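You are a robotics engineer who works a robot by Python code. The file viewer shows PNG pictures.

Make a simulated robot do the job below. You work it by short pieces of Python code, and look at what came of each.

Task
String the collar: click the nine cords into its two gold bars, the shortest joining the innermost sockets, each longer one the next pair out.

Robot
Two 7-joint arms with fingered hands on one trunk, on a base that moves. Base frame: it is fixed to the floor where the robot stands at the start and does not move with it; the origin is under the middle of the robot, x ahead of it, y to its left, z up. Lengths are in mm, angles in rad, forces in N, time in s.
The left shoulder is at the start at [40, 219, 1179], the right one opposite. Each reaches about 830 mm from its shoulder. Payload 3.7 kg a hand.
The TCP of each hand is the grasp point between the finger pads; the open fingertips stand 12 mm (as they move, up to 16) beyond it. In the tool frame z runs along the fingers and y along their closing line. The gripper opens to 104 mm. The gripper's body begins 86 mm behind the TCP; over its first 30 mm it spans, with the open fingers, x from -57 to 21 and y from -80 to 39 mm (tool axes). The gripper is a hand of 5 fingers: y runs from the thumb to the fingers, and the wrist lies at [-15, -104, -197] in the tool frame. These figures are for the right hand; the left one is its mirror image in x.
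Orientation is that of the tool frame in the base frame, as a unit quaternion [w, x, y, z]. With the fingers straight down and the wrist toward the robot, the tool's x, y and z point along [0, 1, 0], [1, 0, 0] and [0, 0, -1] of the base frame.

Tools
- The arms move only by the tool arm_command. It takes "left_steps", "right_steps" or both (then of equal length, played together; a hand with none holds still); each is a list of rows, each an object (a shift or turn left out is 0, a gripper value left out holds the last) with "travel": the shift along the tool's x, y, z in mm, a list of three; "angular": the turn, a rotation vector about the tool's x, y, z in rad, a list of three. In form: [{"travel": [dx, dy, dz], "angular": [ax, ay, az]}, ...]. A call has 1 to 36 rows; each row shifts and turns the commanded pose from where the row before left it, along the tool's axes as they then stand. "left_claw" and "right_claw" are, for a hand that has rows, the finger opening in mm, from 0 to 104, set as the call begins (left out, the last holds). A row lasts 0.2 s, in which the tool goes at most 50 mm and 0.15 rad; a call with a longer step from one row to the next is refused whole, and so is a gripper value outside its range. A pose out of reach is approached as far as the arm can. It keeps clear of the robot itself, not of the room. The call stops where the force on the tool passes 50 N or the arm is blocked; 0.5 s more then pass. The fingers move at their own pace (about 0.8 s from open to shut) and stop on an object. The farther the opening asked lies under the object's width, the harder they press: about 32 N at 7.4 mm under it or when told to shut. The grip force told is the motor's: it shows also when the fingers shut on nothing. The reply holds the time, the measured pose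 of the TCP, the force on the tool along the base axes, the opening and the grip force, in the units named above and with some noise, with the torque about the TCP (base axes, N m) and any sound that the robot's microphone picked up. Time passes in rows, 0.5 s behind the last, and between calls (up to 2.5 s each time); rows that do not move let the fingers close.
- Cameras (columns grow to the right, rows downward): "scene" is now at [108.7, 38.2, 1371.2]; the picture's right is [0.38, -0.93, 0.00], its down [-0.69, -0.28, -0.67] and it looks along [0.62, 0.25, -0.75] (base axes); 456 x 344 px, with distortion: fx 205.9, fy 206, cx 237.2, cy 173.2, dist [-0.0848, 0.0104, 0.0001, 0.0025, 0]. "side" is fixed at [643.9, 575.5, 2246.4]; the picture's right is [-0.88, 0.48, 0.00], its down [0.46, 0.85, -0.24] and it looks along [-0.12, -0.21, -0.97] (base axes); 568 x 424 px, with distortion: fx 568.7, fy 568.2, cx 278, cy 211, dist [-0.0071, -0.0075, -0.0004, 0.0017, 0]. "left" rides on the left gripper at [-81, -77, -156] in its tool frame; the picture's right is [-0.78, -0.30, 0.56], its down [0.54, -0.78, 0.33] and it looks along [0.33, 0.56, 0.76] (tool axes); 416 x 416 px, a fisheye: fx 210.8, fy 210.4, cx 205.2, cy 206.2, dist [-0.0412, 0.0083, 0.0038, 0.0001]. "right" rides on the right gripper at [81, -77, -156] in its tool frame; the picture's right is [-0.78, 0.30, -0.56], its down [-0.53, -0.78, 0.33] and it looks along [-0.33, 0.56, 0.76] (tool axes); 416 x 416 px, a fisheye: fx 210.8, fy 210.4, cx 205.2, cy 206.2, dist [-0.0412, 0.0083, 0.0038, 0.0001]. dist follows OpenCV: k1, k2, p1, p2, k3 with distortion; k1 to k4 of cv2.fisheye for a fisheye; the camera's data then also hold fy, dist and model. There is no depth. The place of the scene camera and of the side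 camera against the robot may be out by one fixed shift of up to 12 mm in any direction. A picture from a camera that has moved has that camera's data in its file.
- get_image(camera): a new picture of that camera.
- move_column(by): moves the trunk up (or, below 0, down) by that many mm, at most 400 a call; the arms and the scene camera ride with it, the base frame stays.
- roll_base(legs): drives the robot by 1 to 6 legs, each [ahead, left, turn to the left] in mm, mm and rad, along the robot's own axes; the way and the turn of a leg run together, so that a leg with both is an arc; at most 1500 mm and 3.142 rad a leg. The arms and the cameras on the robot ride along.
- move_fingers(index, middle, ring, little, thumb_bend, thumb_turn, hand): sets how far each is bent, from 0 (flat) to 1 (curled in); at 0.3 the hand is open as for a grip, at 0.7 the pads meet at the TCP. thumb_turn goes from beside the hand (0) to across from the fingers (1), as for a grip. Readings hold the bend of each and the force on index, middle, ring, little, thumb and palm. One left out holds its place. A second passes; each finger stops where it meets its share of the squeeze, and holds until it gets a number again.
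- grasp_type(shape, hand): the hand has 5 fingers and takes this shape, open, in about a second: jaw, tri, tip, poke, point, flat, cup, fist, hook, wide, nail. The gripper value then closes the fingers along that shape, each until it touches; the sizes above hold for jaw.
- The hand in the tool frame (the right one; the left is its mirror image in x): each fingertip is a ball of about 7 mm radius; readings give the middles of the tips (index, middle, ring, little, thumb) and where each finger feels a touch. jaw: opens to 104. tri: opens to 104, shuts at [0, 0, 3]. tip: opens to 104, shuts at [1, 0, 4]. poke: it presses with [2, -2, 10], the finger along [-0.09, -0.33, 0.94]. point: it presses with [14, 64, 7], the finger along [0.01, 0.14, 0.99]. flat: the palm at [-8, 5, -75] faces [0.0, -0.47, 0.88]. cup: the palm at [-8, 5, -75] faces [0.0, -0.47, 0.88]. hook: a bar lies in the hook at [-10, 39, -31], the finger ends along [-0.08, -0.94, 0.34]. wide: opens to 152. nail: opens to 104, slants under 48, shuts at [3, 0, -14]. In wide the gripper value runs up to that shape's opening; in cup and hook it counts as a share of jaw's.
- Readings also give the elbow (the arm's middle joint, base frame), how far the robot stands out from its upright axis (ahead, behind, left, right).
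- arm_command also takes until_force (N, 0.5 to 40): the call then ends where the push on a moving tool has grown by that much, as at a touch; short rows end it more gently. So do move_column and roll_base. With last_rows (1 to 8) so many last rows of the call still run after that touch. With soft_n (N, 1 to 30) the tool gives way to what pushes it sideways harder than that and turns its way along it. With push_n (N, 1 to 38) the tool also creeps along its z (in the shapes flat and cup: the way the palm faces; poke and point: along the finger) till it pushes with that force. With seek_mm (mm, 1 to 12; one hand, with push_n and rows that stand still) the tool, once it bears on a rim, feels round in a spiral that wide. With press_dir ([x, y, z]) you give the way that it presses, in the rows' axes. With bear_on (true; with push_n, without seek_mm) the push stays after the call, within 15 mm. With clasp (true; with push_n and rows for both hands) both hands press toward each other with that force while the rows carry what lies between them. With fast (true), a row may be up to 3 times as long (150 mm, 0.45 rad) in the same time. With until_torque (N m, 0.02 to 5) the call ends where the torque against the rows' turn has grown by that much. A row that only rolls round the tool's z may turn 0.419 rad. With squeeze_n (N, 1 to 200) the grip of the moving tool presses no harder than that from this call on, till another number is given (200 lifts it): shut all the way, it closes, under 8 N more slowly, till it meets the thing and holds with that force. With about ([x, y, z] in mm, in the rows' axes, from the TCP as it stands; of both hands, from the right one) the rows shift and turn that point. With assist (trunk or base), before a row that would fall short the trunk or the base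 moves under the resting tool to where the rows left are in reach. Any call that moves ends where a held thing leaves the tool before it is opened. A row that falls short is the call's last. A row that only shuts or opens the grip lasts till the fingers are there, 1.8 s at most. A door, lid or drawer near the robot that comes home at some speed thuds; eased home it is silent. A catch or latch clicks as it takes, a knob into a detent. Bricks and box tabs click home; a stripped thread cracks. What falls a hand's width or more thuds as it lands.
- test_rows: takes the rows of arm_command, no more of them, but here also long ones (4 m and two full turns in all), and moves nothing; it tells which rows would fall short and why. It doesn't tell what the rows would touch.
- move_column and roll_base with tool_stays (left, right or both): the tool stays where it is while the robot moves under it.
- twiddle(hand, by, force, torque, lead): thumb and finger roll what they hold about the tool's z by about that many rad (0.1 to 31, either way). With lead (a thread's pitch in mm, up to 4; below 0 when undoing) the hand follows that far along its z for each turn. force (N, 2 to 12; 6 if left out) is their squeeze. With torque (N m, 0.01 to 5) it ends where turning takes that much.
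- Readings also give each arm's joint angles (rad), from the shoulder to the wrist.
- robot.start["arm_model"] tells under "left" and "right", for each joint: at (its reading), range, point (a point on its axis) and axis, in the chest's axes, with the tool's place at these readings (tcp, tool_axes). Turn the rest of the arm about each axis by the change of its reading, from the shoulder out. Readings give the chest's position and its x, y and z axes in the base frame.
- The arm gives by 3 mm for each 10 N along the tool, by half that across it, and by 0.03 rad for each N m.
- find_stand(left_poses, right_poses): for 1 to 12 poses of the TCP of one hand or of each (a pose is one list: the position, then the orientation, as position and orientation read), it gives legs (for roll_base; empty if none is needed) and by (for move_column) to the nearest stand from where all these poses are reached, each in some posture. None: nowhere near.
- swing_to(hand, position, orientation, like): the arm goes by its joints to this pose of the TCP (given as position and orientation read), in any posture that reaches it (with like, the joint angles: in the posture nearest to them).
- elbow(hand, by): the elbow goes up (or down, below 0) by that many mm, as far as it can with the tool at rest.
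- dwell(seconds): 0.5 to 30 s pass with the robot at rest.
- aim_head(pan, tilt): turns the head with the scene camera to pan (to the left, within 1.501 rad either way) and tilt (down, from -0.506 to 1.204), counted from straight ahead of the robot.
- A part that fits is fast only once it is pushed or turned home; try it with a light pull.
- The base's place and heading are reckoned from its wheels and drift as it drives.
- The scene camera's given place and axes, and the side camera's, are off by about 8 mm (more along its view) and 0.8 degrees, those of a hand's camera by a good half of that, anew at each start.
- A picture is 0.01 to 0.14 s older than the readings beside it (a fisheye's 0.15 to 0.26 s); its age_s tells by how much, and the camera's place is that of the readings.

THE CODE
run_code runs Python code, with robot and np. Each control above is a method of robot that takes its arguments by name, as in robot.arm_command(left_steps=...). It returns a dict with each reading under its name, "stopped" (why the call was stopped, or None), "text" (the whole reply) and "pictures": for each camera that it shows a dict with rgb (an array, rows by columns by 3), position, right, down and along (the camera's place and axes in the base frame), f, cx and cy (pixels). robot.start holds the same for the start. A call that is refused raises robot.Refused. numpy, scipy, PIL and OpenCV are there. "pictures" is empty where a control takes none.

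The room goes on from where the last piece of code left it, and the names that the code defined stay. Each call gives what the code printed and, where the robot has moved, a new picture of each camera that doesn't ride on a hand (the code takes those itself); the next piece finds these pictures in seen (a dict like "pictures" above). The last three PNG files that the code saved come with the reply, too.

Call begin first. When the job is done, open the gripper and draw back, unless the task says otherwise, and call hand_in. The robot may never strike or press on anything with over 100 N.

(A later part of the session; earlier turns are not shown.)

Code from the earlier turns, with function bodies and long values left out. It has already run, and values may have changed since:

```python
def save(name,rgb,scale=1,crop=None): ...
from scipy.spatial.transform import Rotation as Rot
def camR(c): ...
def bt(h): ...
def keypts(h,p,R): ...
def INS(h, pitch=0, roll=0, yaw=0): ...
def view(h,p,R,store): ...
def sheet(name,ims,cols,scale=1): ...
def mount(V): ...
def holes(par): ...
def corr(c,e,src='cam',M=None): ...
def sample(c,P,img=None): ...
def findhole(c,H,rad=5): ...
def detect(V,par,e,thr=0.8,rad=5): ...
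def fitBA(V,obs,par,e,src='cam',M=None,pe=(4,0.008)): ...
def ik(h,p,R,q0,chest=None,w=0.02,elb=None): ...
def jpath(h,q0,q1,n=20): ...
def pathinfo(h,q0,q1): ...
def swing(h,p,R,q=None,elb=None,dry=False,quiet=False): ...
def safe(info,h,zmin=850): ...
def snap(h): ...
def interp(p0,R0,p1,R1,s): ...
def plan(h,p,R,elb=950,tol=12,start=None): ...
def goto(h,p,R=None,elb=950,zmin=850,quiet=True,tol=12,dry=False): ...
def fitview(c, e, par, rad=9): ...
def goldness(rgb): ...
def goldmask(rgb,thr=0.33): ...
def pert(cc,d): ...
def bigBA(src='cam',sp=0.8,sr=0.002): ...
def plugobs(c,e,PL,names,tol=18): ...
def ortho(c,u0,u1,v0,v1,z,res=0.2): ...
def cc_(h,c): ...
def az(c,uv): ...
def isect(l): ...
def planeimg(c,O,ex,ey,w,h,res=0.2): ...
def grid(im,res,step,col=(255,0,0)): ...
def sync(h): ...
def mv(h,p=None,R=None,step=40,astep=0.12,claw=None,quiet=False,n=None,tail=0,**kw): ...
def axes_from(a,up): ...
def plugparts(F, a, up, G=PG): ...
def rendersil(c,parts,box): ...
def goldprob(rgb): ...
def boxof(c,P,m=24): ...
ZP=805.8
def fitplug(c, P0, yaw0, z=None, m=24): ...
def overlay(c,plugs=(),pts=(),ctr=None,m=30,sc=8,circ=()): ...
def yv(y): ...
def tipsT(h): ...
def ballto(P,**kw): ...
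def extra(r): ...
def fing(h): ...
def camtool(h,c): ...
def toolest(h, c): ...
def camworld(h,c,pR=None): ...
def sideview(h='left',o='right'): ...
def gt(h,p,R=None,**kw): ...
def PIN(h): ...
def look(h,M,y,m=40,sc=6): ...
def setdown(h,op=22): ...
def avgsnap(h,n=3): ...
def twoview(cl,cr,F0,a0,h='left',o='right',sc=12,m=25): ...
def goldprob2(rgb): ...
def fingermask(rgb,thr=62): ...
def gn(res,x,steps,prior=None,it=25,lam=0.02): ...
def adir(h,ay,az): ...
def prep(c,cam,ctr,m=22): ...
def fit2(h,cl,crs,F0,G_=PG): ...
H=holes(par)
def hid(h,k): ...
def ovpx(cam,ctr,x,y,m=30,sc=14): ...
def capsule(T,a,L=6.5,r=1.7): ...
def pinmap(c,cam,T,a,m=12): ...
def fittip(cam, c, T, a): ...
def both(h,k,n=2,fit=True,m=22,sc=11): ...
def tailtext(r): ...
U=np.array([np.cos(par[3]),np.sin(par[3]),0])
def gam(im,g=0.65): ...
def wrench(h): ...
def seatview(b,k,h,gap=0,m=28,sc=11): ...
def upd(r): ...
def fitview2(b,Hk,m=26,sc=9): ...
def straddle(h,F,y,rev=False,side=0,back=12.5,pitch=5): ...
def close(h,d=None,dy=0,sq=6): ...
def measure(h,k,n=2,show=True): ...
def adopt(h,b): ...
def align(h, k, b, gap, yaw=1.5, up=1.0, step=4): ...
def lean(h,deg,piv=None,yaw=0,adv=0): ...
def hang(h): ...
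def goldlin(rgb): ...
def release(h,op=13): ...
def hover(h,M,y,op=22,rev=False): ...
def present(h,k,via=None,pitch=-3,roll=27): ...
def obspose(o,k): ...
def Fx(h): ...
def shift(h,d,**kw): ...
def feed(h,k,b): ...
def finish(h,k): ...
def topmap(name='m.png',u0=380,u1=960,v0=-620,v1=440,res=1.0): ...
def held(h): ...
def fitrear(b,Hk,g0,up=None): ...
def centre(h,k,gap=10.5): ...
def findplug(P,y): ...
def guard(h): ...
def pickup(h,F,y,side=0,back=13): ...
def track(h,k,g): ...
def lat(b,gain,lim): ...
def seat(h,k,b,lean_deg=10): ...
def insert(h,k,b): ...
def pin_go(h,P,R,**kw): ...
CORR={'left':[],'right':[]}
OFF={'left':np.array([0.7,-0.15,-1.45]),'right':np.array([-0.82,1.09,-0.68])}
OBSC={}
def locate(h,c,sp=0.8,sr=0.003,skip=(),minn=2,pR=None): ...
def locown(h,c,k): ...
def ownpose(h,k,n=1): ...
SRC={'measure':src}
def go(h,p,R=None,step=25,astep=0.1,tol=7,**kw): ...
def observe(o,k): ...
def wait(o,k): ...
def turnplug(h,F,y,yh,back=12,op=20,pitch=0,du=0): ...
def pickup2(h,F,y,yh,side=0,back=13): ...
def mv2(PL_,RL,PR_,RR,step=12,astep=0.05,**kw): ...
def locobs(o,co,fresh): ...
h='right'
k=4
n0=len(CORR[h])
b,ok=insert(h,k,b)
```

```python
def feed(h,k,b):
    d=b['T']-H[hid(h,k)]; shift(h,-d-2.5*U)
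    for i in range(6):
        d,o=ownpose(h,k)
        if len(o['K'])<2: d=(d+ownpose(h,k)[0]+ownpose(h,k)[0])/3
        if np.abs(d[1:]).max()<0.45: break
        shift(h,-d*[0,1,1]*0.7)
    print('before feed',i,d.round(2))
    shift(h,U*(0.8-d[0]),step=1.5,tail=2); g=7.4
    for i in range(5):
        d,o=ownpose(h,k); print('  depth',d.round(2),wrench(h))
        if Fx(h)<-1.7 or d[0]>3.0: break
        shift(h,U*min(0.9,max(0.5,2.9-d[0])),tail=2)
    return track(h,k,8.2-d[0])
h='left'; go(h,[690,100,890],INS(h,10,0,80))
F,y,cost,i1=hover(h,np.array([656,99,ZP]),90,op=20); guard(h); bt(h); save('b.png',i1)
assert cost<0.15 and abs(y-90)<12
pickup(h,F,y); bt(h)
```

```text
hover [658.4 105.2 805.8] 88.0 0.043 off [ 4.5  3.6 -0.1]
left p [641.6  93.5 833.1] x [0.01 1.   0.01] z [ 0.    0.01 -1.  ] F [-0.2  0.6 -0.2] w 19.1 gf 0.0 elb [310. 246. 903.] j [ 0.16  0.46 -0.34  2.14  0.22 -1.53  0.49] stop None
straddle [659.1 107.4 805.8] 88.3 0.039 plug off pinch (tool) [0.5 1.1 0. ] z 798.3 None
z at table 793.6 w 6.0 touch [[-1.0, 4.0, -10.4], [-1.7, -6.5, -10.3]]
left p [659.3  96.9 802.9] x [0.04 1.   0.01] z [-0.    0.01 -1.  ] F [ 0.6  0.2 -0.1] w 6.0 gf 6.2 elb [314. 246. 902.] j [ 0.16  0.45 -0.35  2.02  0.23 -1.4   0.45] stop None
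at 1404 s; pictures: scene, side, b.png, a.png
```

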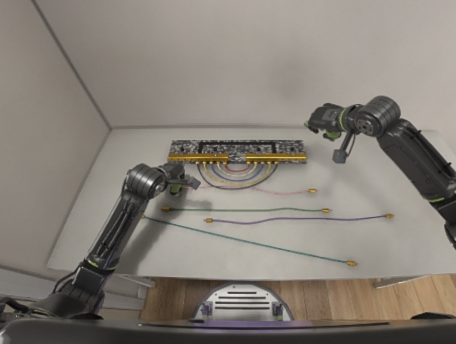

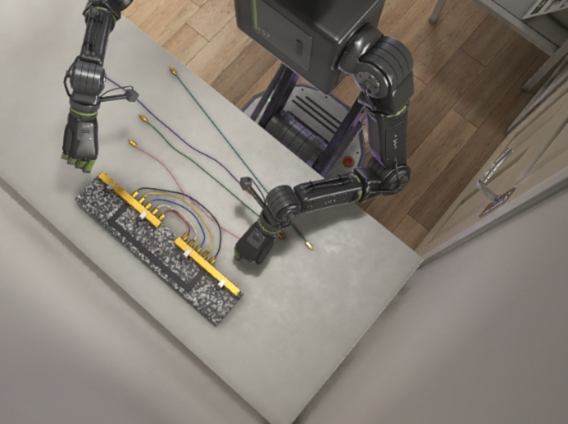

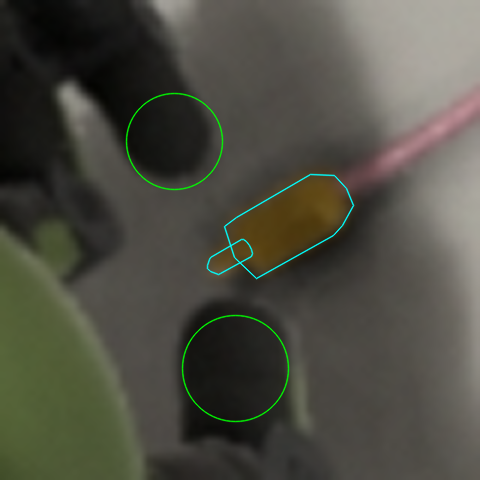

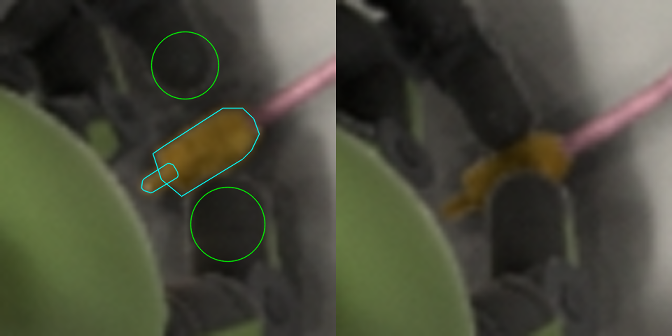

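```python
upd(robot.elbow(hand='left',by=20))
pin_go(h,[640,105,832],INS(h,0,0,90),step=8); held(h)
pin_go(h,[598,130,834],INS(h,0,0,95),step=8); held(h)
pin_go(h,[598,170,834],INS(h,0,0,95),step=8); held(h); bt(h)
topmap('m.png',400,900,-620,300,0.8)
```

```text
left p [596.6 173.1 817.3] x [-0.08  1.    0.  ] z [ 0.  0. -1.] F [ 0.  -0.4  0.4] w 6.8 gf 6.0 elb [246. 323. 944.] j [-0.09  0.74 -0.19  2.23  0.35 -1.34  0.64] stop None
at 1409 s; pictures: scene, side, m.png
```

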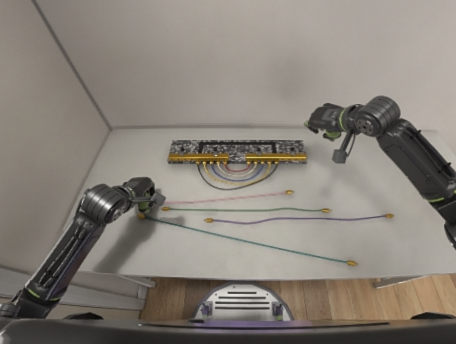

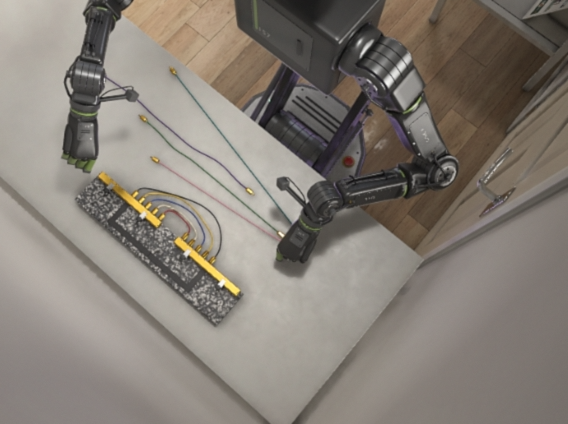

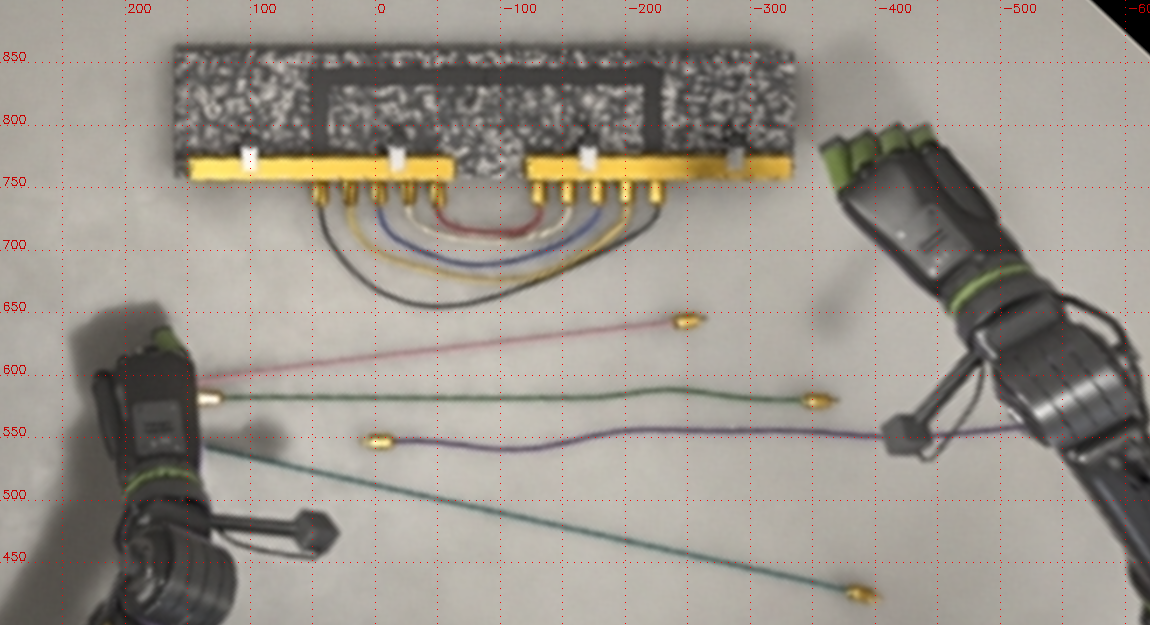

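```python
k=5
pin_go(h,[630,115,852],INS(h,0,3,82),step=15); held(h)
pin_go(h,[688,H[k][1]+7,845],INS(h,0,5,65),step=15); held(h)
present(h,k); held(h); bt(h)
observe('right',k); bt('right')
b=centre(h,k); save('a.png',b['im']); print(OBSC['right'][2],[x[1] for x in CORR[h][-3:]])
sheet('b.png',[gam(b['c']['rgb']),gam(b['co']['rgb'])],2,1.3)
```

```text
left p [726.1  64.6 819.3] x [ 1.   -0.02 -0.05] z [-0.05 -0.45 -0.89] F [0.5 0.1 0.4] w 6.7 gf 6.4 elb [461. 248. 988.] j [ 0.77  0.46 -0.51  0.86  1.79 -1.54 -1.6 ] stop None
right p [866.9 -38.9 909.1] x [-0.42  0.02 -0.91] z [ 0.9  -0.05 -0.43] F [ 0.4 -0.4  0.5] w 14.4 gf 0.0 elb [ 498. -359.  994.] j [ 0.9   0.16 -1.09  1.28  0.28 -0.52 -0.7 ] stop None
tip-hole [-14.4    3.01  -1.68] yaw/up [0.2 2.9] L 28.1 | miss 0.19 sc 0.94 0.92 cost 7 | tool tip [ 16.4  -0.8 -12.6] dir [ 0.99  0.02 -0.1 ] | holes 1 2 ok True
tip-hole [-10.85   0.33   0.36] yaw/up [1.7 4.1] L 27.4 | miss 0.38 sc 0.93 0.87 cost 7 | tool tip [ 15.   -1.6 -14. ] dir [ 0.99  0.   -0.13] | holes 1 2 ok True
[5, 6] [2, 1, 1]
at 1426 s; pictures: scene, side, a.png, b.png
```

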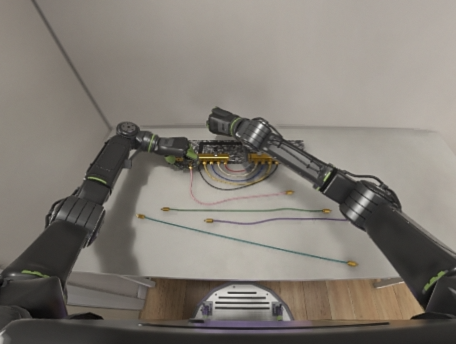

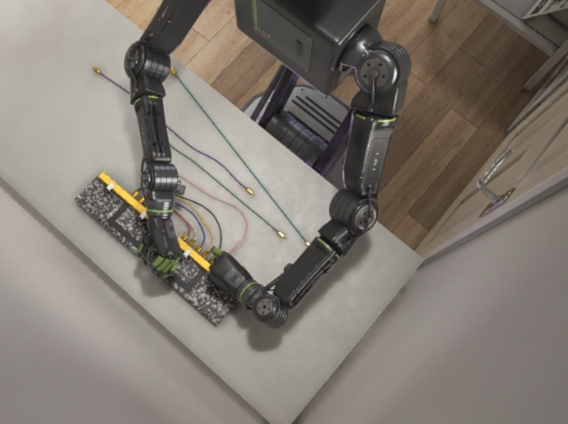

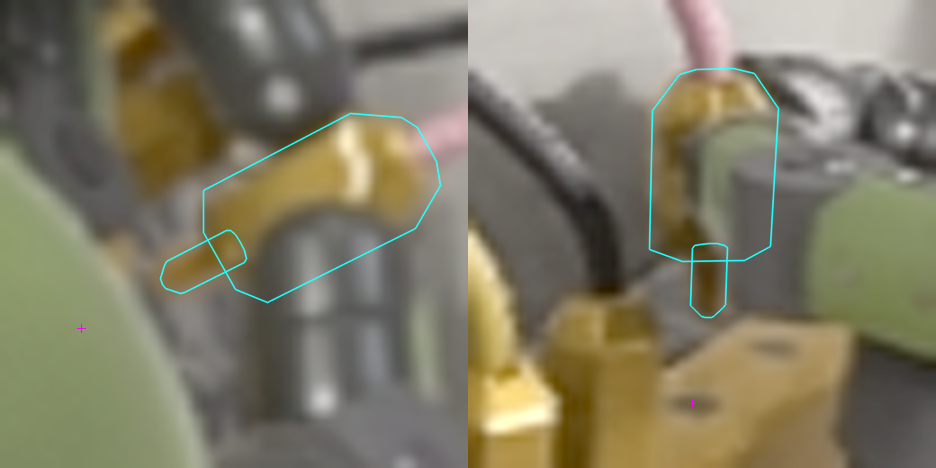

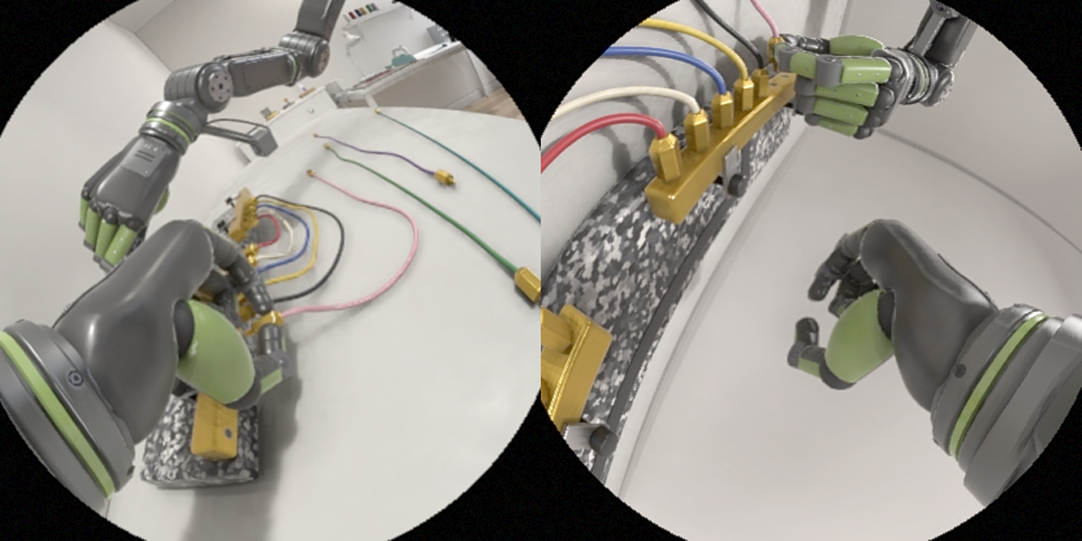

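```python
def avgsnap(h,n=3):
    cs=[snap(h) for _ in range(n)]; c=dict(cs[-1])
    c['rgb']=np.clip(np.mean([x['rgb'].astype(np.float32) for x in cs],0)+0.5,0,255).astype(np.uint8)
    if n>1:
        c['tp']=np.mean([x['tp'] for x in cs],0); c['position']=np.mean([x['position'] for x in cs],0)
        c['tR']=Rot.from_matrix([x['tR'] for x in cs]).mean().as_matrix()
        Rc=Rot.from_matrix([camR(x) for x in cs]).mean().as_matrix(); c['right'],c['down'],c['along']=Rc.T
    return c
c=snap(h); assert np.allclose(camR(c)[:,0],c['right'],atol=1e-2)
SRC['measure']=SRC['measure'].replace("def measure(h,k,n=2","def measure(h,k,n=4"); exec(SRC['measure'])
def feed(h,k,b):
    d=b['T']-H[hid(h,k)]; shift(h,-d-2.5*U)
    for i in range(6):
        d,o=ownpose(h,k,4)
        if np.abs(d[1:]).max()<0.45: break
        shift(h,-d*[0,1,1]*0.7)
    print('before feed',i,d.round(2))
    shift(h,U*(0.8-d[0]),step=1.5,tail=2); g=7.4
    for i in range(5):
        d,o=ownpose(h,k,2); print('  depth',d.round(2),wrench(h))
        if Fx(h)<-1.7 or d[0]>3.0: break
        shift(h,U*min(0.9,max(0.5,2.9-d[0])),tail=2)
    return track(h,k,8.2-d[0])
b=centre(h,k); save('b.png',b['im'],0.75)
assert b['ok'] and OBSC['right'][2] and np.abs((b['T']-H[hid(h,k)])[1:]).max()<1.5
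n0=len(CORR[h]); b,ok=insert(h,k,b); print(ok); print(np.round(np.mean([x[2] for x in CORR[h][n0:]],0),2),np.round(np.std([x[2] for x in CORR[h][n0:]],0),2))
```

```text
tip-hole [-10.78   1.06   0.14] yaw/up [3.3 3.6] L 27.7 | miss 0.28 sc 0.93 0.86 cost 6 | tool tip [ 15.   -2.3 -14.1] dir [ 0.99 -0.02 -0.13] | holes 1 2 ok True
tip-hole [-10.37  -0.35   0.74] yaw/up [3.8 3.5] L 27.8 | miss 0.13 sc 0.93 0.85 cost 5 | tool tip [ 15.6  -2.  -13.6] dir [ 0.99 -0.03 -0.14] | holes 1 1 ok True
before feed 3 [-1.88 -0.19 -0.1 ]
  depth [ 1.17 -0.55 -0.6 ] F [-0.5 -0.  -1.5] T [-0.04 -0.01  0.02]
  depth [ 1.46 -0.34 -0.38] F [-2.  -0.1  0.1] T [-0.04  0.01  0.05]
  gap 5.8 (-2.2,-1.5) back 11.0 F -1.7,1.0,-0.4 n1,1
  gap 5.7 (-1.3,-1.3) back 11.0 F -2.0,-0.8,-1.6 n1,1
  gap 5.3 (-1.0,-1.6) back 10.7 F -1.2,-0.5,-1.9 n1,1
  gap 5.2 (-1.2,-1.6) back 10.7 F -0.7,-0.2,-1.0 n1,1
  gap 5.7 (-1.7,0.4) back 10.8 F -2.2,0.1,-1.6 n1,1
  gap 6.8 (0.9,1.3) back 9.4 F -1.1,-0.3,-0.7 n1,1
  gap 5.9 (0.1,0.6) back 10.2 F -0.9,-0.8,-2.0 n1,1
  gap 5.4 (0.1,-1.1) back 10.4 F -2.4,-0.9,-0.6 n1,1
  gap 4.2 (-0.1,-1.3) back 9.9 F -4.1,-0.2,-1.3 n1,1
  gap 3.7 (-0.2,-1.2) back 10.2 F -5.3,-1.7,-1.9 n1,1
  gap 3.2 (0.0,-0.9) back 10.0 F -6.4,-1.3,-1.9 n1,1
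  gap 2.5 (-0.3,-0.8) back 10.1 F -7.3,-2.6,-1.5 n1,1
  gap 0.9 (-0.5,-0.4) back 9.8 F -4.8,-2.3,-1.9 n1,1
  gap 0.1 (-0.1,-0.5) back 9.7 F -5.9,-1.7,-3.7 n1,1
   SOUND: heard: snap
  gap -1.4 (-0.7,-0.4) back 10.2 F -7.0,-1.8,-2.7 n1,1
hand [ 3.1  6.3 27.1] snapped True
home push -8.3 pull F [ 1.9 -2.6 -3.6] T [-0.07  0.03  0.04]
released F [-0.6 -0.5 -0.2] T [ 0.01 -0.04  0.06] 12.7 [None, None, None, None, [9.1, -40.0, -25.2]]
True
[-0.1  -0.61 -1.45] [0.17 0.34 0.16]
at 1478 s; pictures: scene, side, b.png, a.png
```

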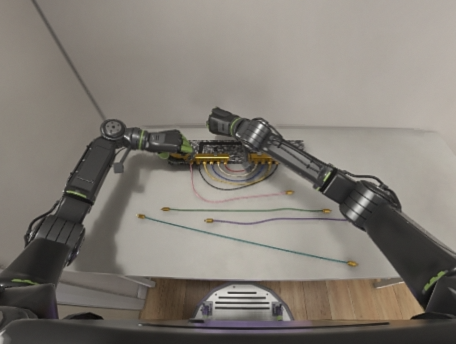

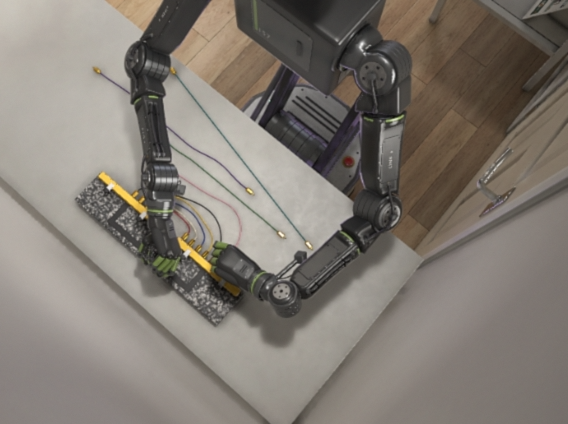

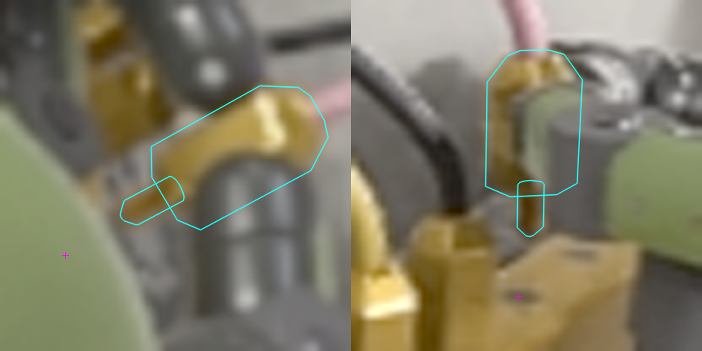

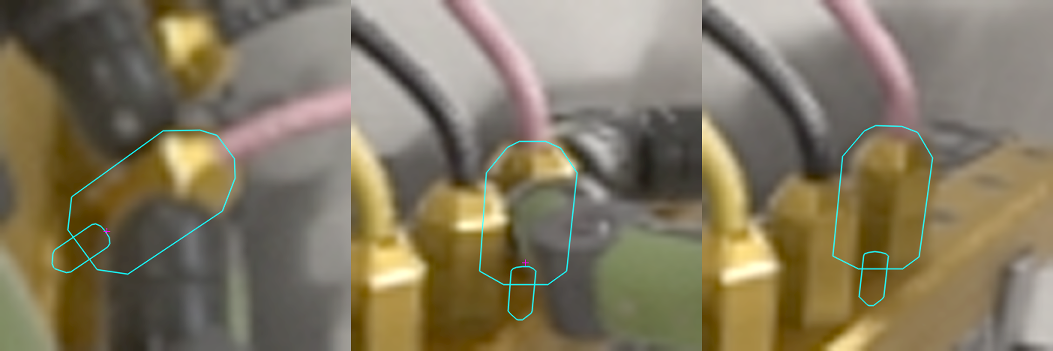

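```python
OFF['left']=np.array([0.0,-0.55,-1.4])
wait('right',5); go('right',[770,-230,930],INS('right',35,0,-40),tol=12)
go('left',[735,110,910],INS('left',25,12,5)); go('left',[800,60,935],INS('left',45,0,20),tol=12)
h='right'; M=findplug([643,-248],0)
go(h,[680,-250,890],INS(h,10,0,-80))
F,y,cost,i1=hover(h,M,-84,op=20); guard(h); bt(h); save('b.png',i1)
assert cost<0.15 and abs(y+84)<10
pickup(h,F,y); bt(h)
```

```text
side camera plug [ 645. -248.  806.] off 2.0
hover [ 645.2 -259.6  805.8] -82.5 0.105 off [ 0.  -3.4  2.2]
right p [ 624.7 -244.4  836.3] x [-0.11  0.99  0.  ] z [-0.01  0.   -1.  ] F [-0.2  0.3  0.6] w 19.2 gf 0.1 elb [ 356. -494.  940.] j [ 0.37  0.6  -0.73  2.17  0.28 -1.51  0.8 ] stop None
straddle [ 644.7 -258.9  805.8] -81.1 0.078 plug off pinch (tool) [ 1.  -0.7  0. ] z 796.7 None
z at table 794.4 w 5.3 touch [[0.6, 3.1, -9.2], [1.6, -7.4, -10.0]]
right p [ 643.1 -248.6  804. ] x [-0.15  0.99  0.  ] z [-0.01  0.   -1.  ] F [ 0.4  0.3 -0.9] w 5.3 gf 5.5 elb [ 353. -493.  940.] j [ 0.35  0.6  -0.73  2.05  0.28 -1.36  0.74] stop None
at 1503 s; pictures: scene, side, b.png, a.png
```

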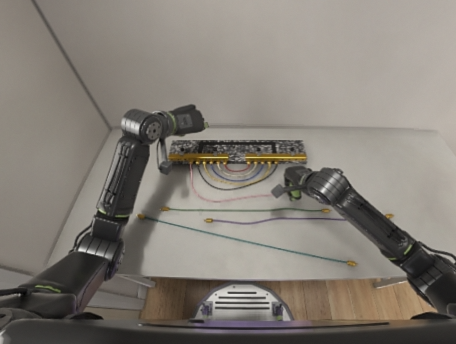

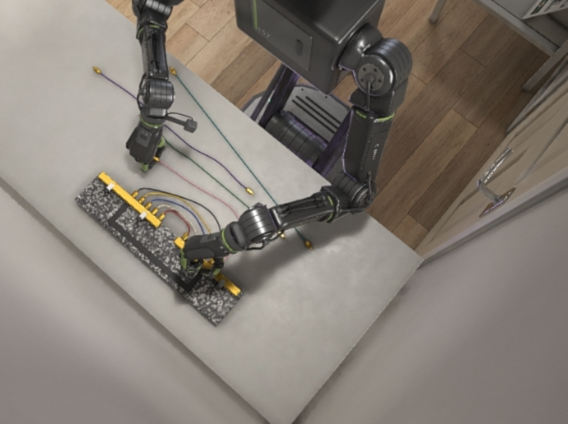

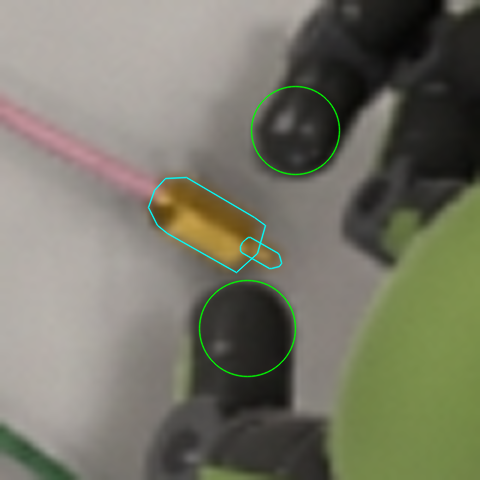

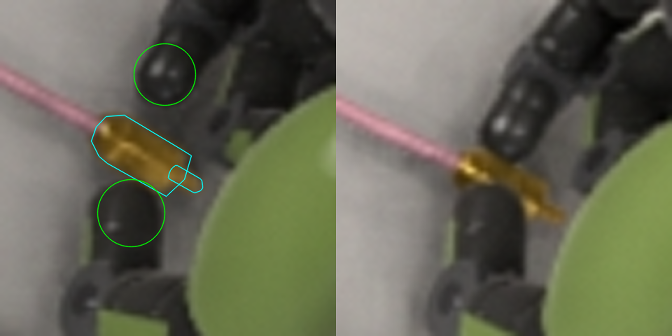

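```python
k=5
pin_go(h,[638,-272,838],INS(h,0,0,-80),step=10); held(h)
pin_go(h,[695,H[9+k][1]-5,845],INS(h,0,5,-55),step=15); held(h)
present(h,k); held(h); bt(h)
observe('left',k); bt('left')
b=centre(h,k); save('b.png',b['im'],0.75); print(OBSC['left'][2])
assert b['ok'] and OBSC['left'][2] and np.abs((b['T']-H[hid(h,k)])[1:]).max()<1.5
n0=len(CORR[h]); b,ok=insert(h,k,b); print(ok); print(np.round(np.mean([x[2] for x in CORR[h][n0:]],0),2),np.round(np.std([x[2] for x in CORR[h][n0:]],0),2))
```

```text
right p [ 727.8 -231.5  818.4] x [-1.   -0.03  0.04] z [-0.05  0.45 -0.89] F [ 1.  -0.1 -0.2] w 6.2 gf 5.4 elb [ 461. -453.  992.] j [ 0.79  0.46 -0.68  0.92  1.89 -1.41 -1.56] stop None
left p [ 866.  -131.   905.9] x [0.42 0.02 0.91] z [ 0.91  0.05 -0.42] F [-0.3  0.6  0.8] w 13.0 gf 0.1 elb [457. 144. 950.] j [ 0.69  0.14 -0.74  1.37  0.44 -0.59 -1.19] stop None
tip-hole [-12.85  -1.49  -4.56] yaw/up [-0.7  3.2] L 27.8 | miss 0.54 sc 0.94 0.84 cost 4 | tool tip [-16.7  -3.3 -12.1] dir [-0.99  0.01 -0.11] | holes 1 1 ok True
tip-hole [-11.33   0.31  -0.12] yaw/up [-0.   2.6] L 27.7 | miss 0.37 sc 0.94 0.91 cost 4 | tool tip [-16.5  -3.2 -12.1] dir [-1.    0.02 -0.09] | holes 1 2 ok True
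[14, 15]
before feed 0 [-1.93  0.42 -0.18]
  depth [ 0.78  0.38 -0.28] F [-1.5  0.7 -1. ] T [-0.03  0.    0.02]
  depth [ 1.71  0.36 -0.29] F [-1.6  1.1 -0.2] T [0.01 0.01 0.  ]
  depth [ 2.18  0.64 -0.65] F [-2.7 -0.1 -0.8] T [-0.02 -0.   -0.02]
  gap 5.0 (2.3,-1.1) back 11.8 F -2.9,-0.0,-0.7 n1,2
  gap 5.0 (1.4,-1.7) back 12.0 F -1.3,0.7,-1.1 n1,2
  gap 5.4 (0.4,-0.6) back 11.8 F -1.2,1.4,-0.8 n1,2
  gap 5.5 (0.4,-0.8) back 11.8 F -0.8,1.1,-1.1 n2,2
  gap 5.2 (1.4,-0.3) back 11.6 F -3.1,4.1,-1.7 n1,2
  gap 4.1 (1.7,-0.9) back 11.7 F -4.1,2.5,-0.6 n1,2
  gap 3.3 (1.3,-1.1) back 11.4 F -5.5,2.1,-1.6 n1,2
  gap 2.5 (2.5,-0.8) back 11.4 F -8.0,2.4,-2.3 n1,2
  gap 0.4 (1.5,-0.5) back 12.3 F -5.7,3.2,-2.6 n1,2
   SOUND: heard: snap
  gap -1.0 (1.8,-0.7) back 11.2 F -5.6,1.0,-3.0 n1,2
hand [-2.5  6.  26.9] snapped True
home push -8.0 pull F [ 1.9  0.9 -4.1] T [ 0.03  0.1  -0.02]
released F [ 0.3  1.2 -0.5] T [-0.04 -0.04 -0.01] 14.1 None
True
[-0.32  0.18 -0.93] [0.3  0.45 0.35]
at 1557 s; pictures: scene, side, b.png, a.png
```

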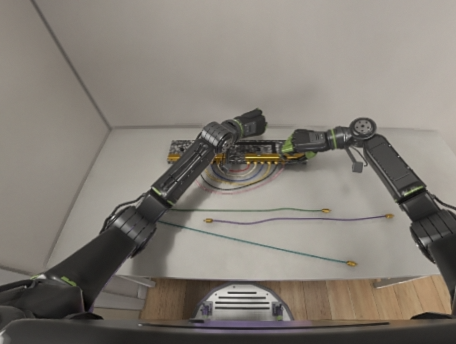

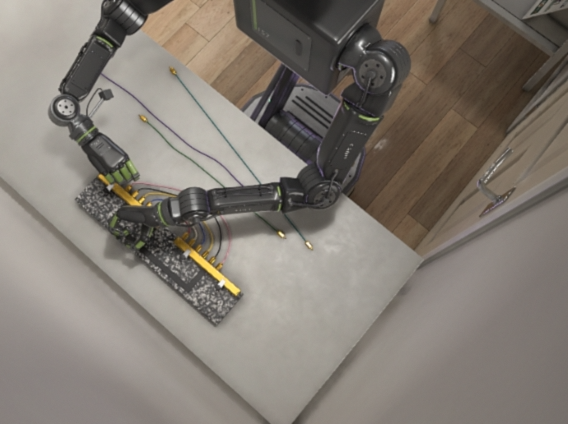

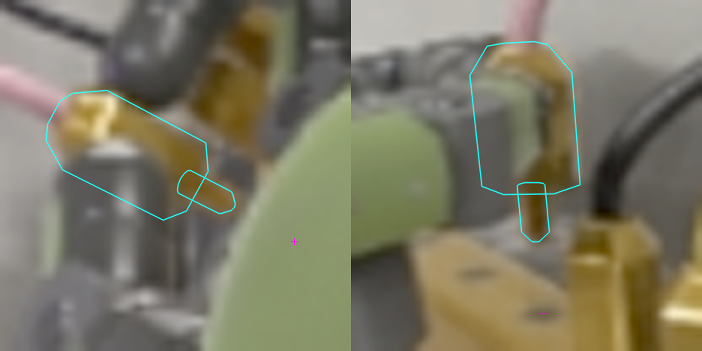

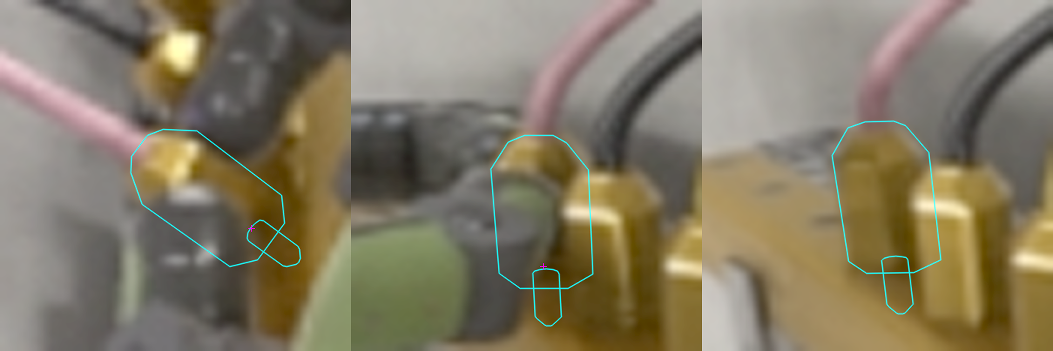

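```python
OFF['right']=np.array([-0.3,0.45,-0.7])
wait('left',5)
h='right'; go(h,[690,-290,885],INS(h,10,10,-40)); go(h,[620,-340,870],INS(h,0,0,-85))
F,y,cost,i1=hover(h,np.array([580,-355,ZP]),-90,op=20); guard(h); bt(h); save('b.png',i1)
assert cost<0.15 and abs(y+90)<10
pickup(h,F,y,side=-1); bt(h)
```

```text
hover [ 579.  -363.8  805.8] -90.2 0.141 off [ 1.2 -0.4 -4.6]
right p [ 562.9 -346.7  829.7] x [-0.  1.  0.] z [-0.  0. -1.] F [-0.   0.2 -0.2] w 18.9 gf 0.1 elb [ 268. -586. 1004.] j [ 0.03  0.99 -0.52  2.38  0.33 -1.31  0.96] stop None
straddle [ 579.7 -364.1  805.8] -89.8 0.071 plug off pinch (tool) [-0.3  0.1 -0. ] z 798.1 None
z at table 792.6 w 6.3 touch [[1.1, 3.1, -9.7], [1.1, -7.1, -11.4]]
right p [ 579.9 -354.5  804.5] x [-0.  1.  0.] z [-0.  0. -1.] F [-0.4 -0.1  0.7] w 6.3 gf 6.2 elb [ 269. -581.  994.] j [ 0.04  0.96 -0.54  2.26  0.31 -1.22  0.92] stop None
at 1575 s; pictures: scene, side, b.png, a.png
```

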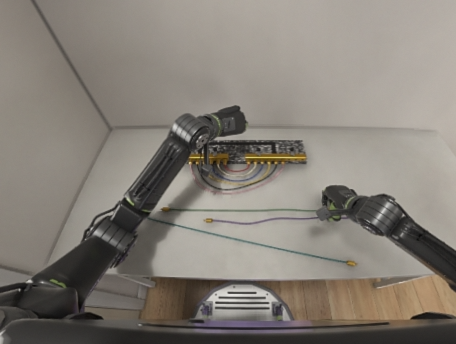

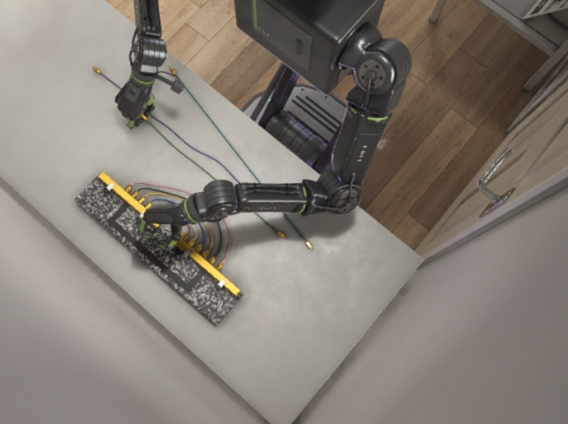

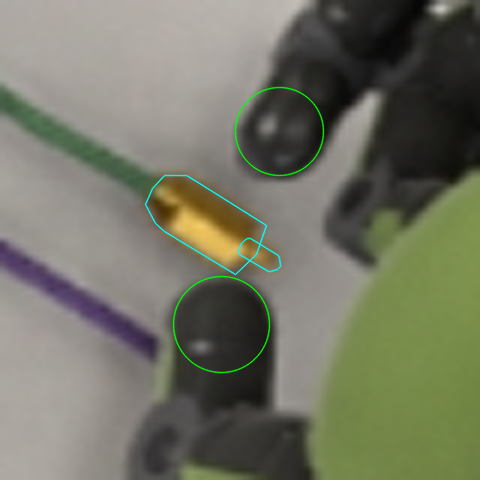

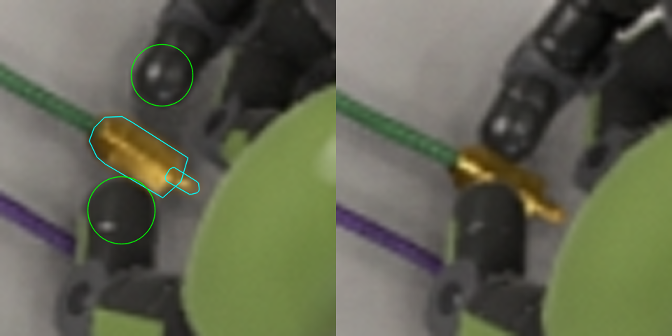

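```python
k=6
pin_go(h,[595,-335,852],INS(h,0,0,-86),step=12); held(h)
pin_go(h,[695,H[9+k][1]-5,845],INS(h,0,5,-55),step=15); held(h)
present(h,k); held(h); bt(h)
observe('left',k); bt('left')
b=centre(h,k); save('a.png',b['im']); print(OBSC['left'][2])
sheet('b.png',[gam(b['c']['rgb']),gam(b['co']['rgb'])],2,1.3)
```

```text
right p [ 728.1 -257.   818.9] x [-1.   -0.03  0.05] z [-0.06  0.45 -0.89] F [-0.5 -0.  -1. ] w 5.6 gf 5.5 elb [ 463. -463. 1000.] j [ 0.8   0.48 -0.68  0.87  1.91 -1.45 -1.6 ] stop None
left p [ 865.3 -154.1  906.8] x [0.42 0.02 0.91] z [ 0.91  0.05 -0.42] F [-0.   0.2  0.3] w 13.0 gf 0.0 elb [471. 137. 957.] j [ 0.74  0.12 -0.82  1.33  0.38 -0.57 -1.08] stop None
tip-hole [-12.73  -2.38  -4.19] yaw/up [-1.6  3.4] L 27.9 | miss 0.06 sc 0.94 0.86 cost 4 | tool tip [-16.7  -2.9 -13. ] dir [-0.99  0.   -0.12] | holes 0 1 ok True
tip-hole [-10.57   0.43   1.12] yaw/up [-3.1  2.6] L 28.2 | miss 0.19 sc 0.91 0.90 cost 3 | tool tip [-17.   -3.  -13.3] dir [-0.99 -0.03 -0.12] | holes 0 2 ok True
[15, 16]
at 1596 s; pictures: scene, side, a.png, b.png
```

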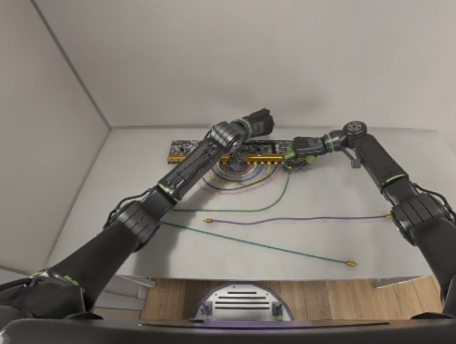

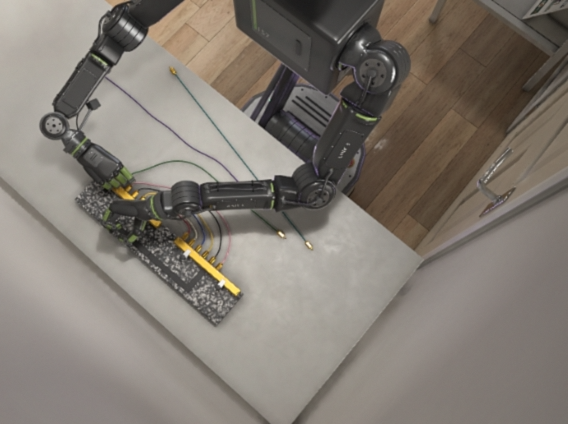

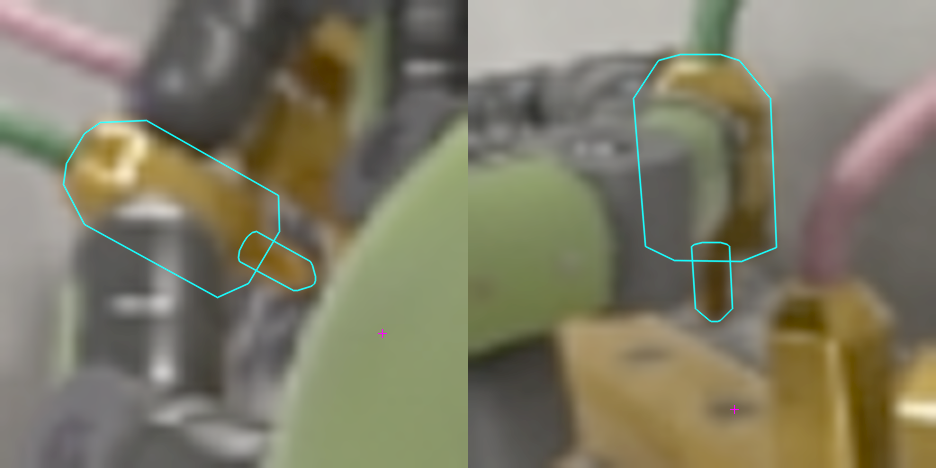

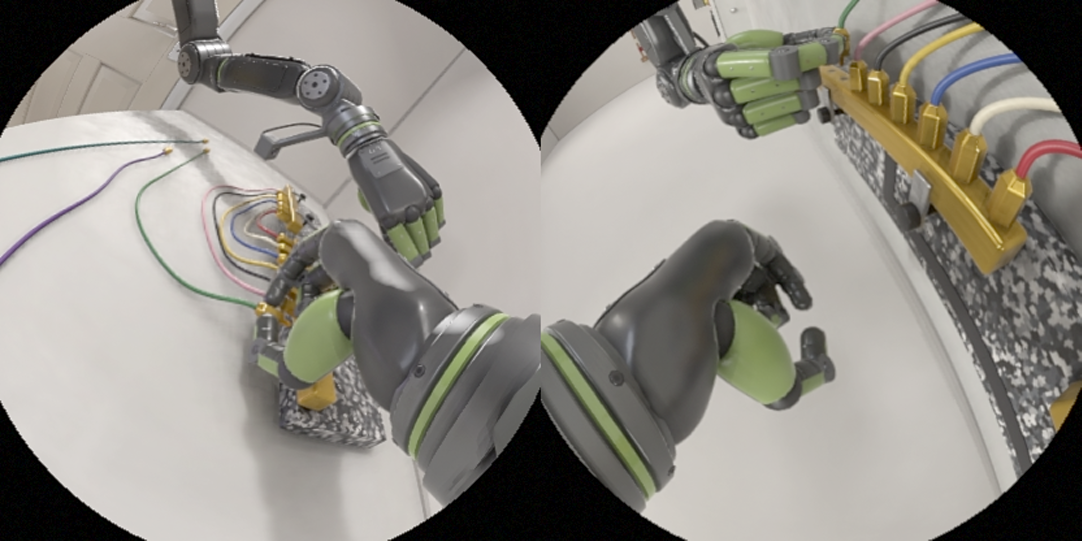

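```python
b,ok=insert(h,k,b); print(ok)
```

```text
before feed 5 [-2.44  0.98 -0.32]
  depth [ 1.58  0.21 -0.7 ] F [0.2 0.7 0. ] T [-0.04 -0.02  0.02]
  depth [ 1.17 -0.01 -0.26] F [-1.3  0.3  0.5] T [-0.   -0.03  0.  ]
  depth [ 2.13 -0.16  0.12] F [-2.2  0.3 -1.2] T [ 0.01 -0.03 -0.02]
  gap 5.6 (2.6,-1.8) back 12.2 F -2.4,1.0,-1.4 n0,2
  gap 5.2 (1.4,-2.3) back 12.2 F -2.2,1.4,-0.5 n0,2
  gap 5.3 (0.4,-2.3) back 12.0 F -1.3,1.1,-1.3 n0,2
  gap 5.4 (1.2,-0.7) back 12.0 F -0.0,0.2,-1.8 n0,2
  gap 5.4 (-0.9,0.2) back 11.3 F -1.7,0.9,-1.1 n0,2
  gap 5.0 (0.2,-0.6) back 11.2 F -4.1,1.9,-2.0 n0,2
  gap 4.5 (1.9,-0.2) back 11.6 F -3.7,2.3,-1.8 n0,2
  gap 3.4 (0.5,-0.9) back 11.2 F -6.0,0.8,-2.3 n0,2
  gap 2.5 (1.0,-1.0) back 11.3 F -7.2,0.9,-1.7 n0,2
  gap -0.3 (-0.8,-1.6) back 11.2 F -5.5,0.5,-1.3 n0,2
   SOUND: heard: snap
  gap -0.4 (1.4,-0.5) back 12.2 F -5.1,1.2,-3.2 n0,2
hand [-3.   5.8 26.8] snapped True
home push -6.5 pull F [ 1.7 -0.7 -2.7] T [ 0.04  0.06 -0.04]
released F [-0.1 -0.1  0.1] T [-0.01 -0.02  0.02] 13.3 None
True
at 1642 s; pictures: scene, side, a.png
```

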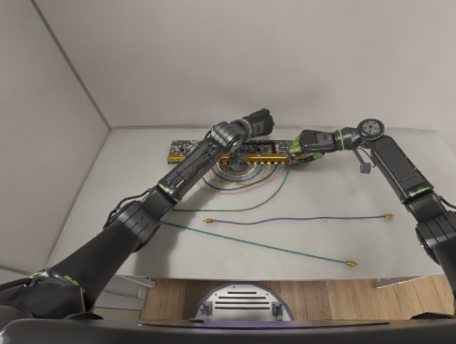

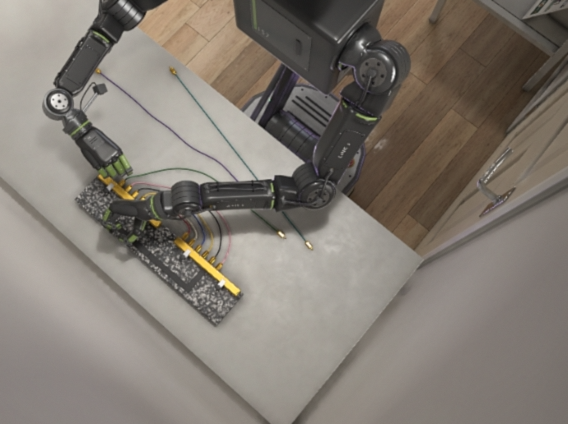

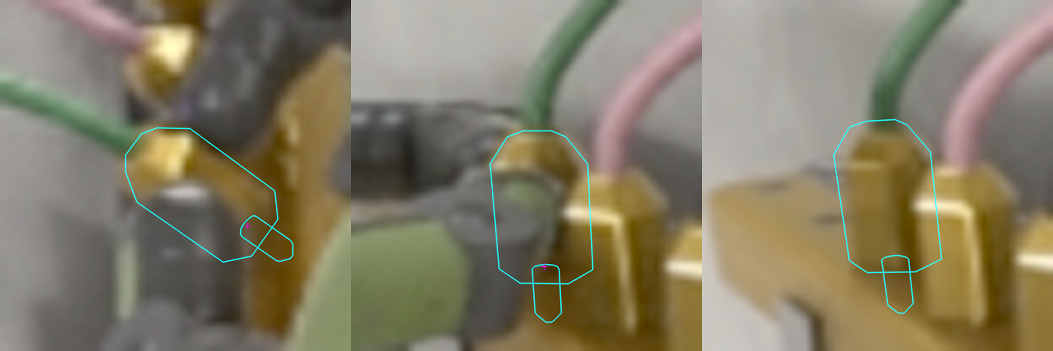

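```python
wait('left',6); go('left',[770,20,925],INS('left',35,0,35),tol=12)
go('right',[735,-300,910],INS('right',25,12,-5)); go('right',[800,-230,938],INS('right',45,0,-20),tol=12)
h='left'; go(h,[660,110,885],INS(h,10,0,80)); M=findplug([582,133],0)
F,y,cost,i1=hover(h,M,90,op=20); guard(h); bt(h); save('b.png',i1)
assert cost<0.15 and abs(y-90)<10
pickup(h,F,y); bt(h)
```

```text
side camera plug [583. 134. 806.] off 2.0
hover [584.1 142.  805.8] 89.2 0.05 off [ 0.   3.  -2.3]
left p [564.4 127.5 830.9] x [ 0.  1. -0.] z [ 0. -0. -1.] F [-0.2 -0.7  0.3] w 19.3 gf 0.0 elb [231. 292. 924.] j [-0.14  0.62 -0.2   2.38  0.27 -1.45  0.56] stop None
straddle [584.2 141.4 805.8] 88.2 0.043 plug off pinch (tool) [-1.8  0.3  0. ] z 796.0 None
z at table 793.2 w 5.9 touch [[-0.6, 3.4, -9.5], [-2.4, -7.0, -9.6]]
left p [584.  130.8 803.4] x [ 0.02  1.   -0.  ] z [-0. -0. -1.] F [0.4 0.1 0.3] w 5.9 gf 5.8 elb [233. 287. 922.] j [-0.12  0.6  -0.23  2.25  0.26 -1.35  0.52] stop None
at 1667 s; pictures: scene, side, b.png, a.png
```

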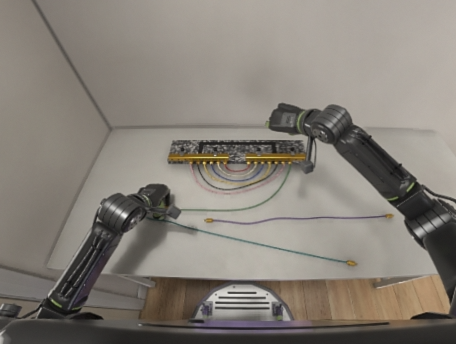

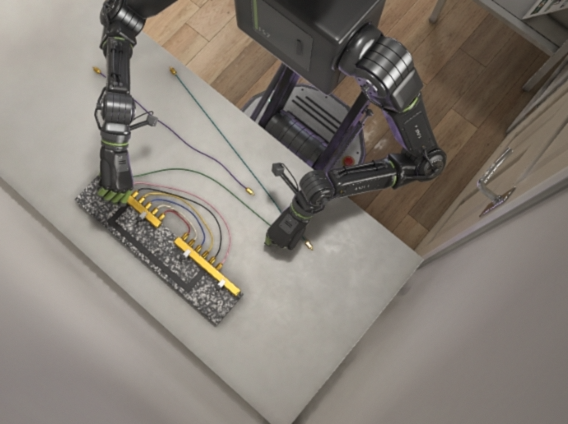

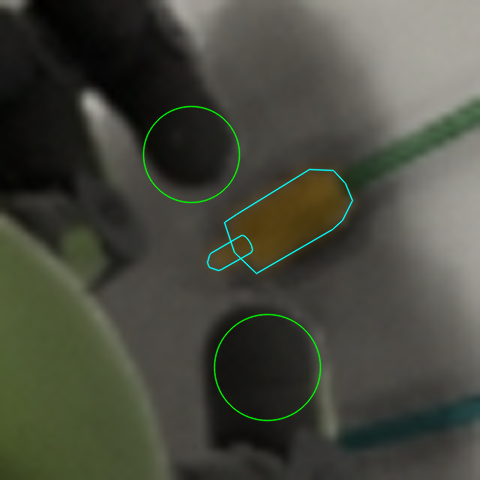

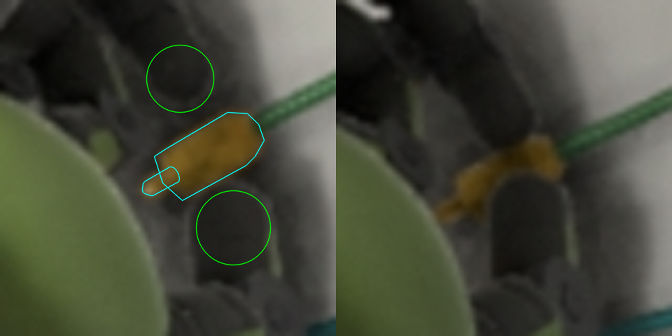

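```python
k=6
pin_go(h,[600,128,852],INS(h,0,0,88),step=12); held(h)
pin_go(h,[688,H[k][1]+7,845],INS(h,0,5,65),step=15); held(h)
present(h,k); held(h); bt(h)
observe('right',k); bt('right')
b=centre(h,k); save('b.png',b['im'],0.75); print(OBSC['right'][2])
assert b['ok'] and OBSC['right'][2] and np.abs((b['T']-H[hid(h,k)])[1:]).max()<1.5
b,ok=insert(h,k,b); print(ok)
```

```text
left p [726.4  88.  819.7] x [ 1.   -0.03 -0.04] z [-0.05 -0.45 -0.89] F [-0.3  0.1 -0.5] w 5.6 gf 5.3 elb [459. 248. 992.] j [ 0.78  0.46 -0.44  0.8   1.74 -1.61 -1.64] stop None
right p [869.3 -13.7 904. ] x [-0.42  0.02 -0.91] z [ 0.9  -0.05 -0.42] F [ 0.  -0.4  0. ] w 13.3 gf 0.1 elb [ 495. -335.  992.] j [ 0.88  0.08 -1.05  1.22  0.24 -0.52 -0.74] stop None
tip-hole [-12.17   2.9   -1.89] yaw/up [2.8 5.3] L 28.0 | miss 0.00 sc 0.93 0.92 cost 7 | tool tip [ 17.1  -2.1 -13.8] dir [ 0.99 -0.01 -0.15] | holes 0 2 ok True
tip-hole [-11.52  -0.67   1.46] yaw/up [4.5 5.6] L 27.8 | miss 0.02 sc 0.93 0.85 cost 6 | tool tip [ 17.1  -2.2 -13.9] dir [ 0.98 -0.03 -0.17] | holes 0 2 ok True
tip-hole [-9.79  0.25  0.41] yaw/up [5.1 5.8] L 27.9 | miss 0.05 sc 0.93 0.82 cost 9 | tool tip [ 16.9  -2.6 -14.3] dir [ 0.98 -0.04 -0.18] | holes 0 2 ok True
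[6, 7]
before feed 1 [-2.24 -0.36  0.14]
  depth [0.3  0.09 0.44] F [-1.7 -0.7  0. ] T [-0.02 -0.05  0.  ]
  depth [ 2.06  0.36 -0.54] F [-2.  -0.4 -0.5] T [0.01 0.02 0.02]
  gap 5.3 (-1.3,-2.9) back 12.6 F -1.7,-0.3,-0.4 n0,2
  gap 5.8 (-2.3,-2.2) back 13.1 F 0.7,0.7,-1.1 n0,2
  gap 4.8 (-3.0,-1.8) back 11.9 F -1.8,-0.7,-0.8 n0,2
  gap 5.3 (-0.3,-0.5) back 11.3 F -0.5,-1.2,-0.2 n0,2
  gap 4.8 (-2.2,-0.1) back 12.1 F -3.2,-2.6,-0.1 n1,2
  gap 3.8 (-1.4,-1.2) back 12.3 F -3.5,-1.1,-1.2 n0,2
  gap 2.6 (0.1,-1.5) back 12.1 F -6.4,-2.6,-2.5 n0,2
  gap 2.0 (-1.2,-1.1) back 12.2 F -7.1,-3.8,-2.3 n0,2
  gap 0.8 (-2.1,-1.1) back 12.9 F -6.8,-2.3,-1.9 n0,2
   SOUND: heard: snap
  gap -1.4 (-1.3,-0.5) back 12.7 F -5.9,-2.7,-3.5 n0,2
hand [ 2.9  6.1 26.8] snapped True
home push -6.9 pull F [ 1.7  2.2 -4. ] T [-0.06  0.09  0.01]
released F [ 0.8  0.4 -0.6] T [-0.01  0.   -0.01] 13.5 None
True
at 1728 s; pictures: scene, side, b.png, a.png
```

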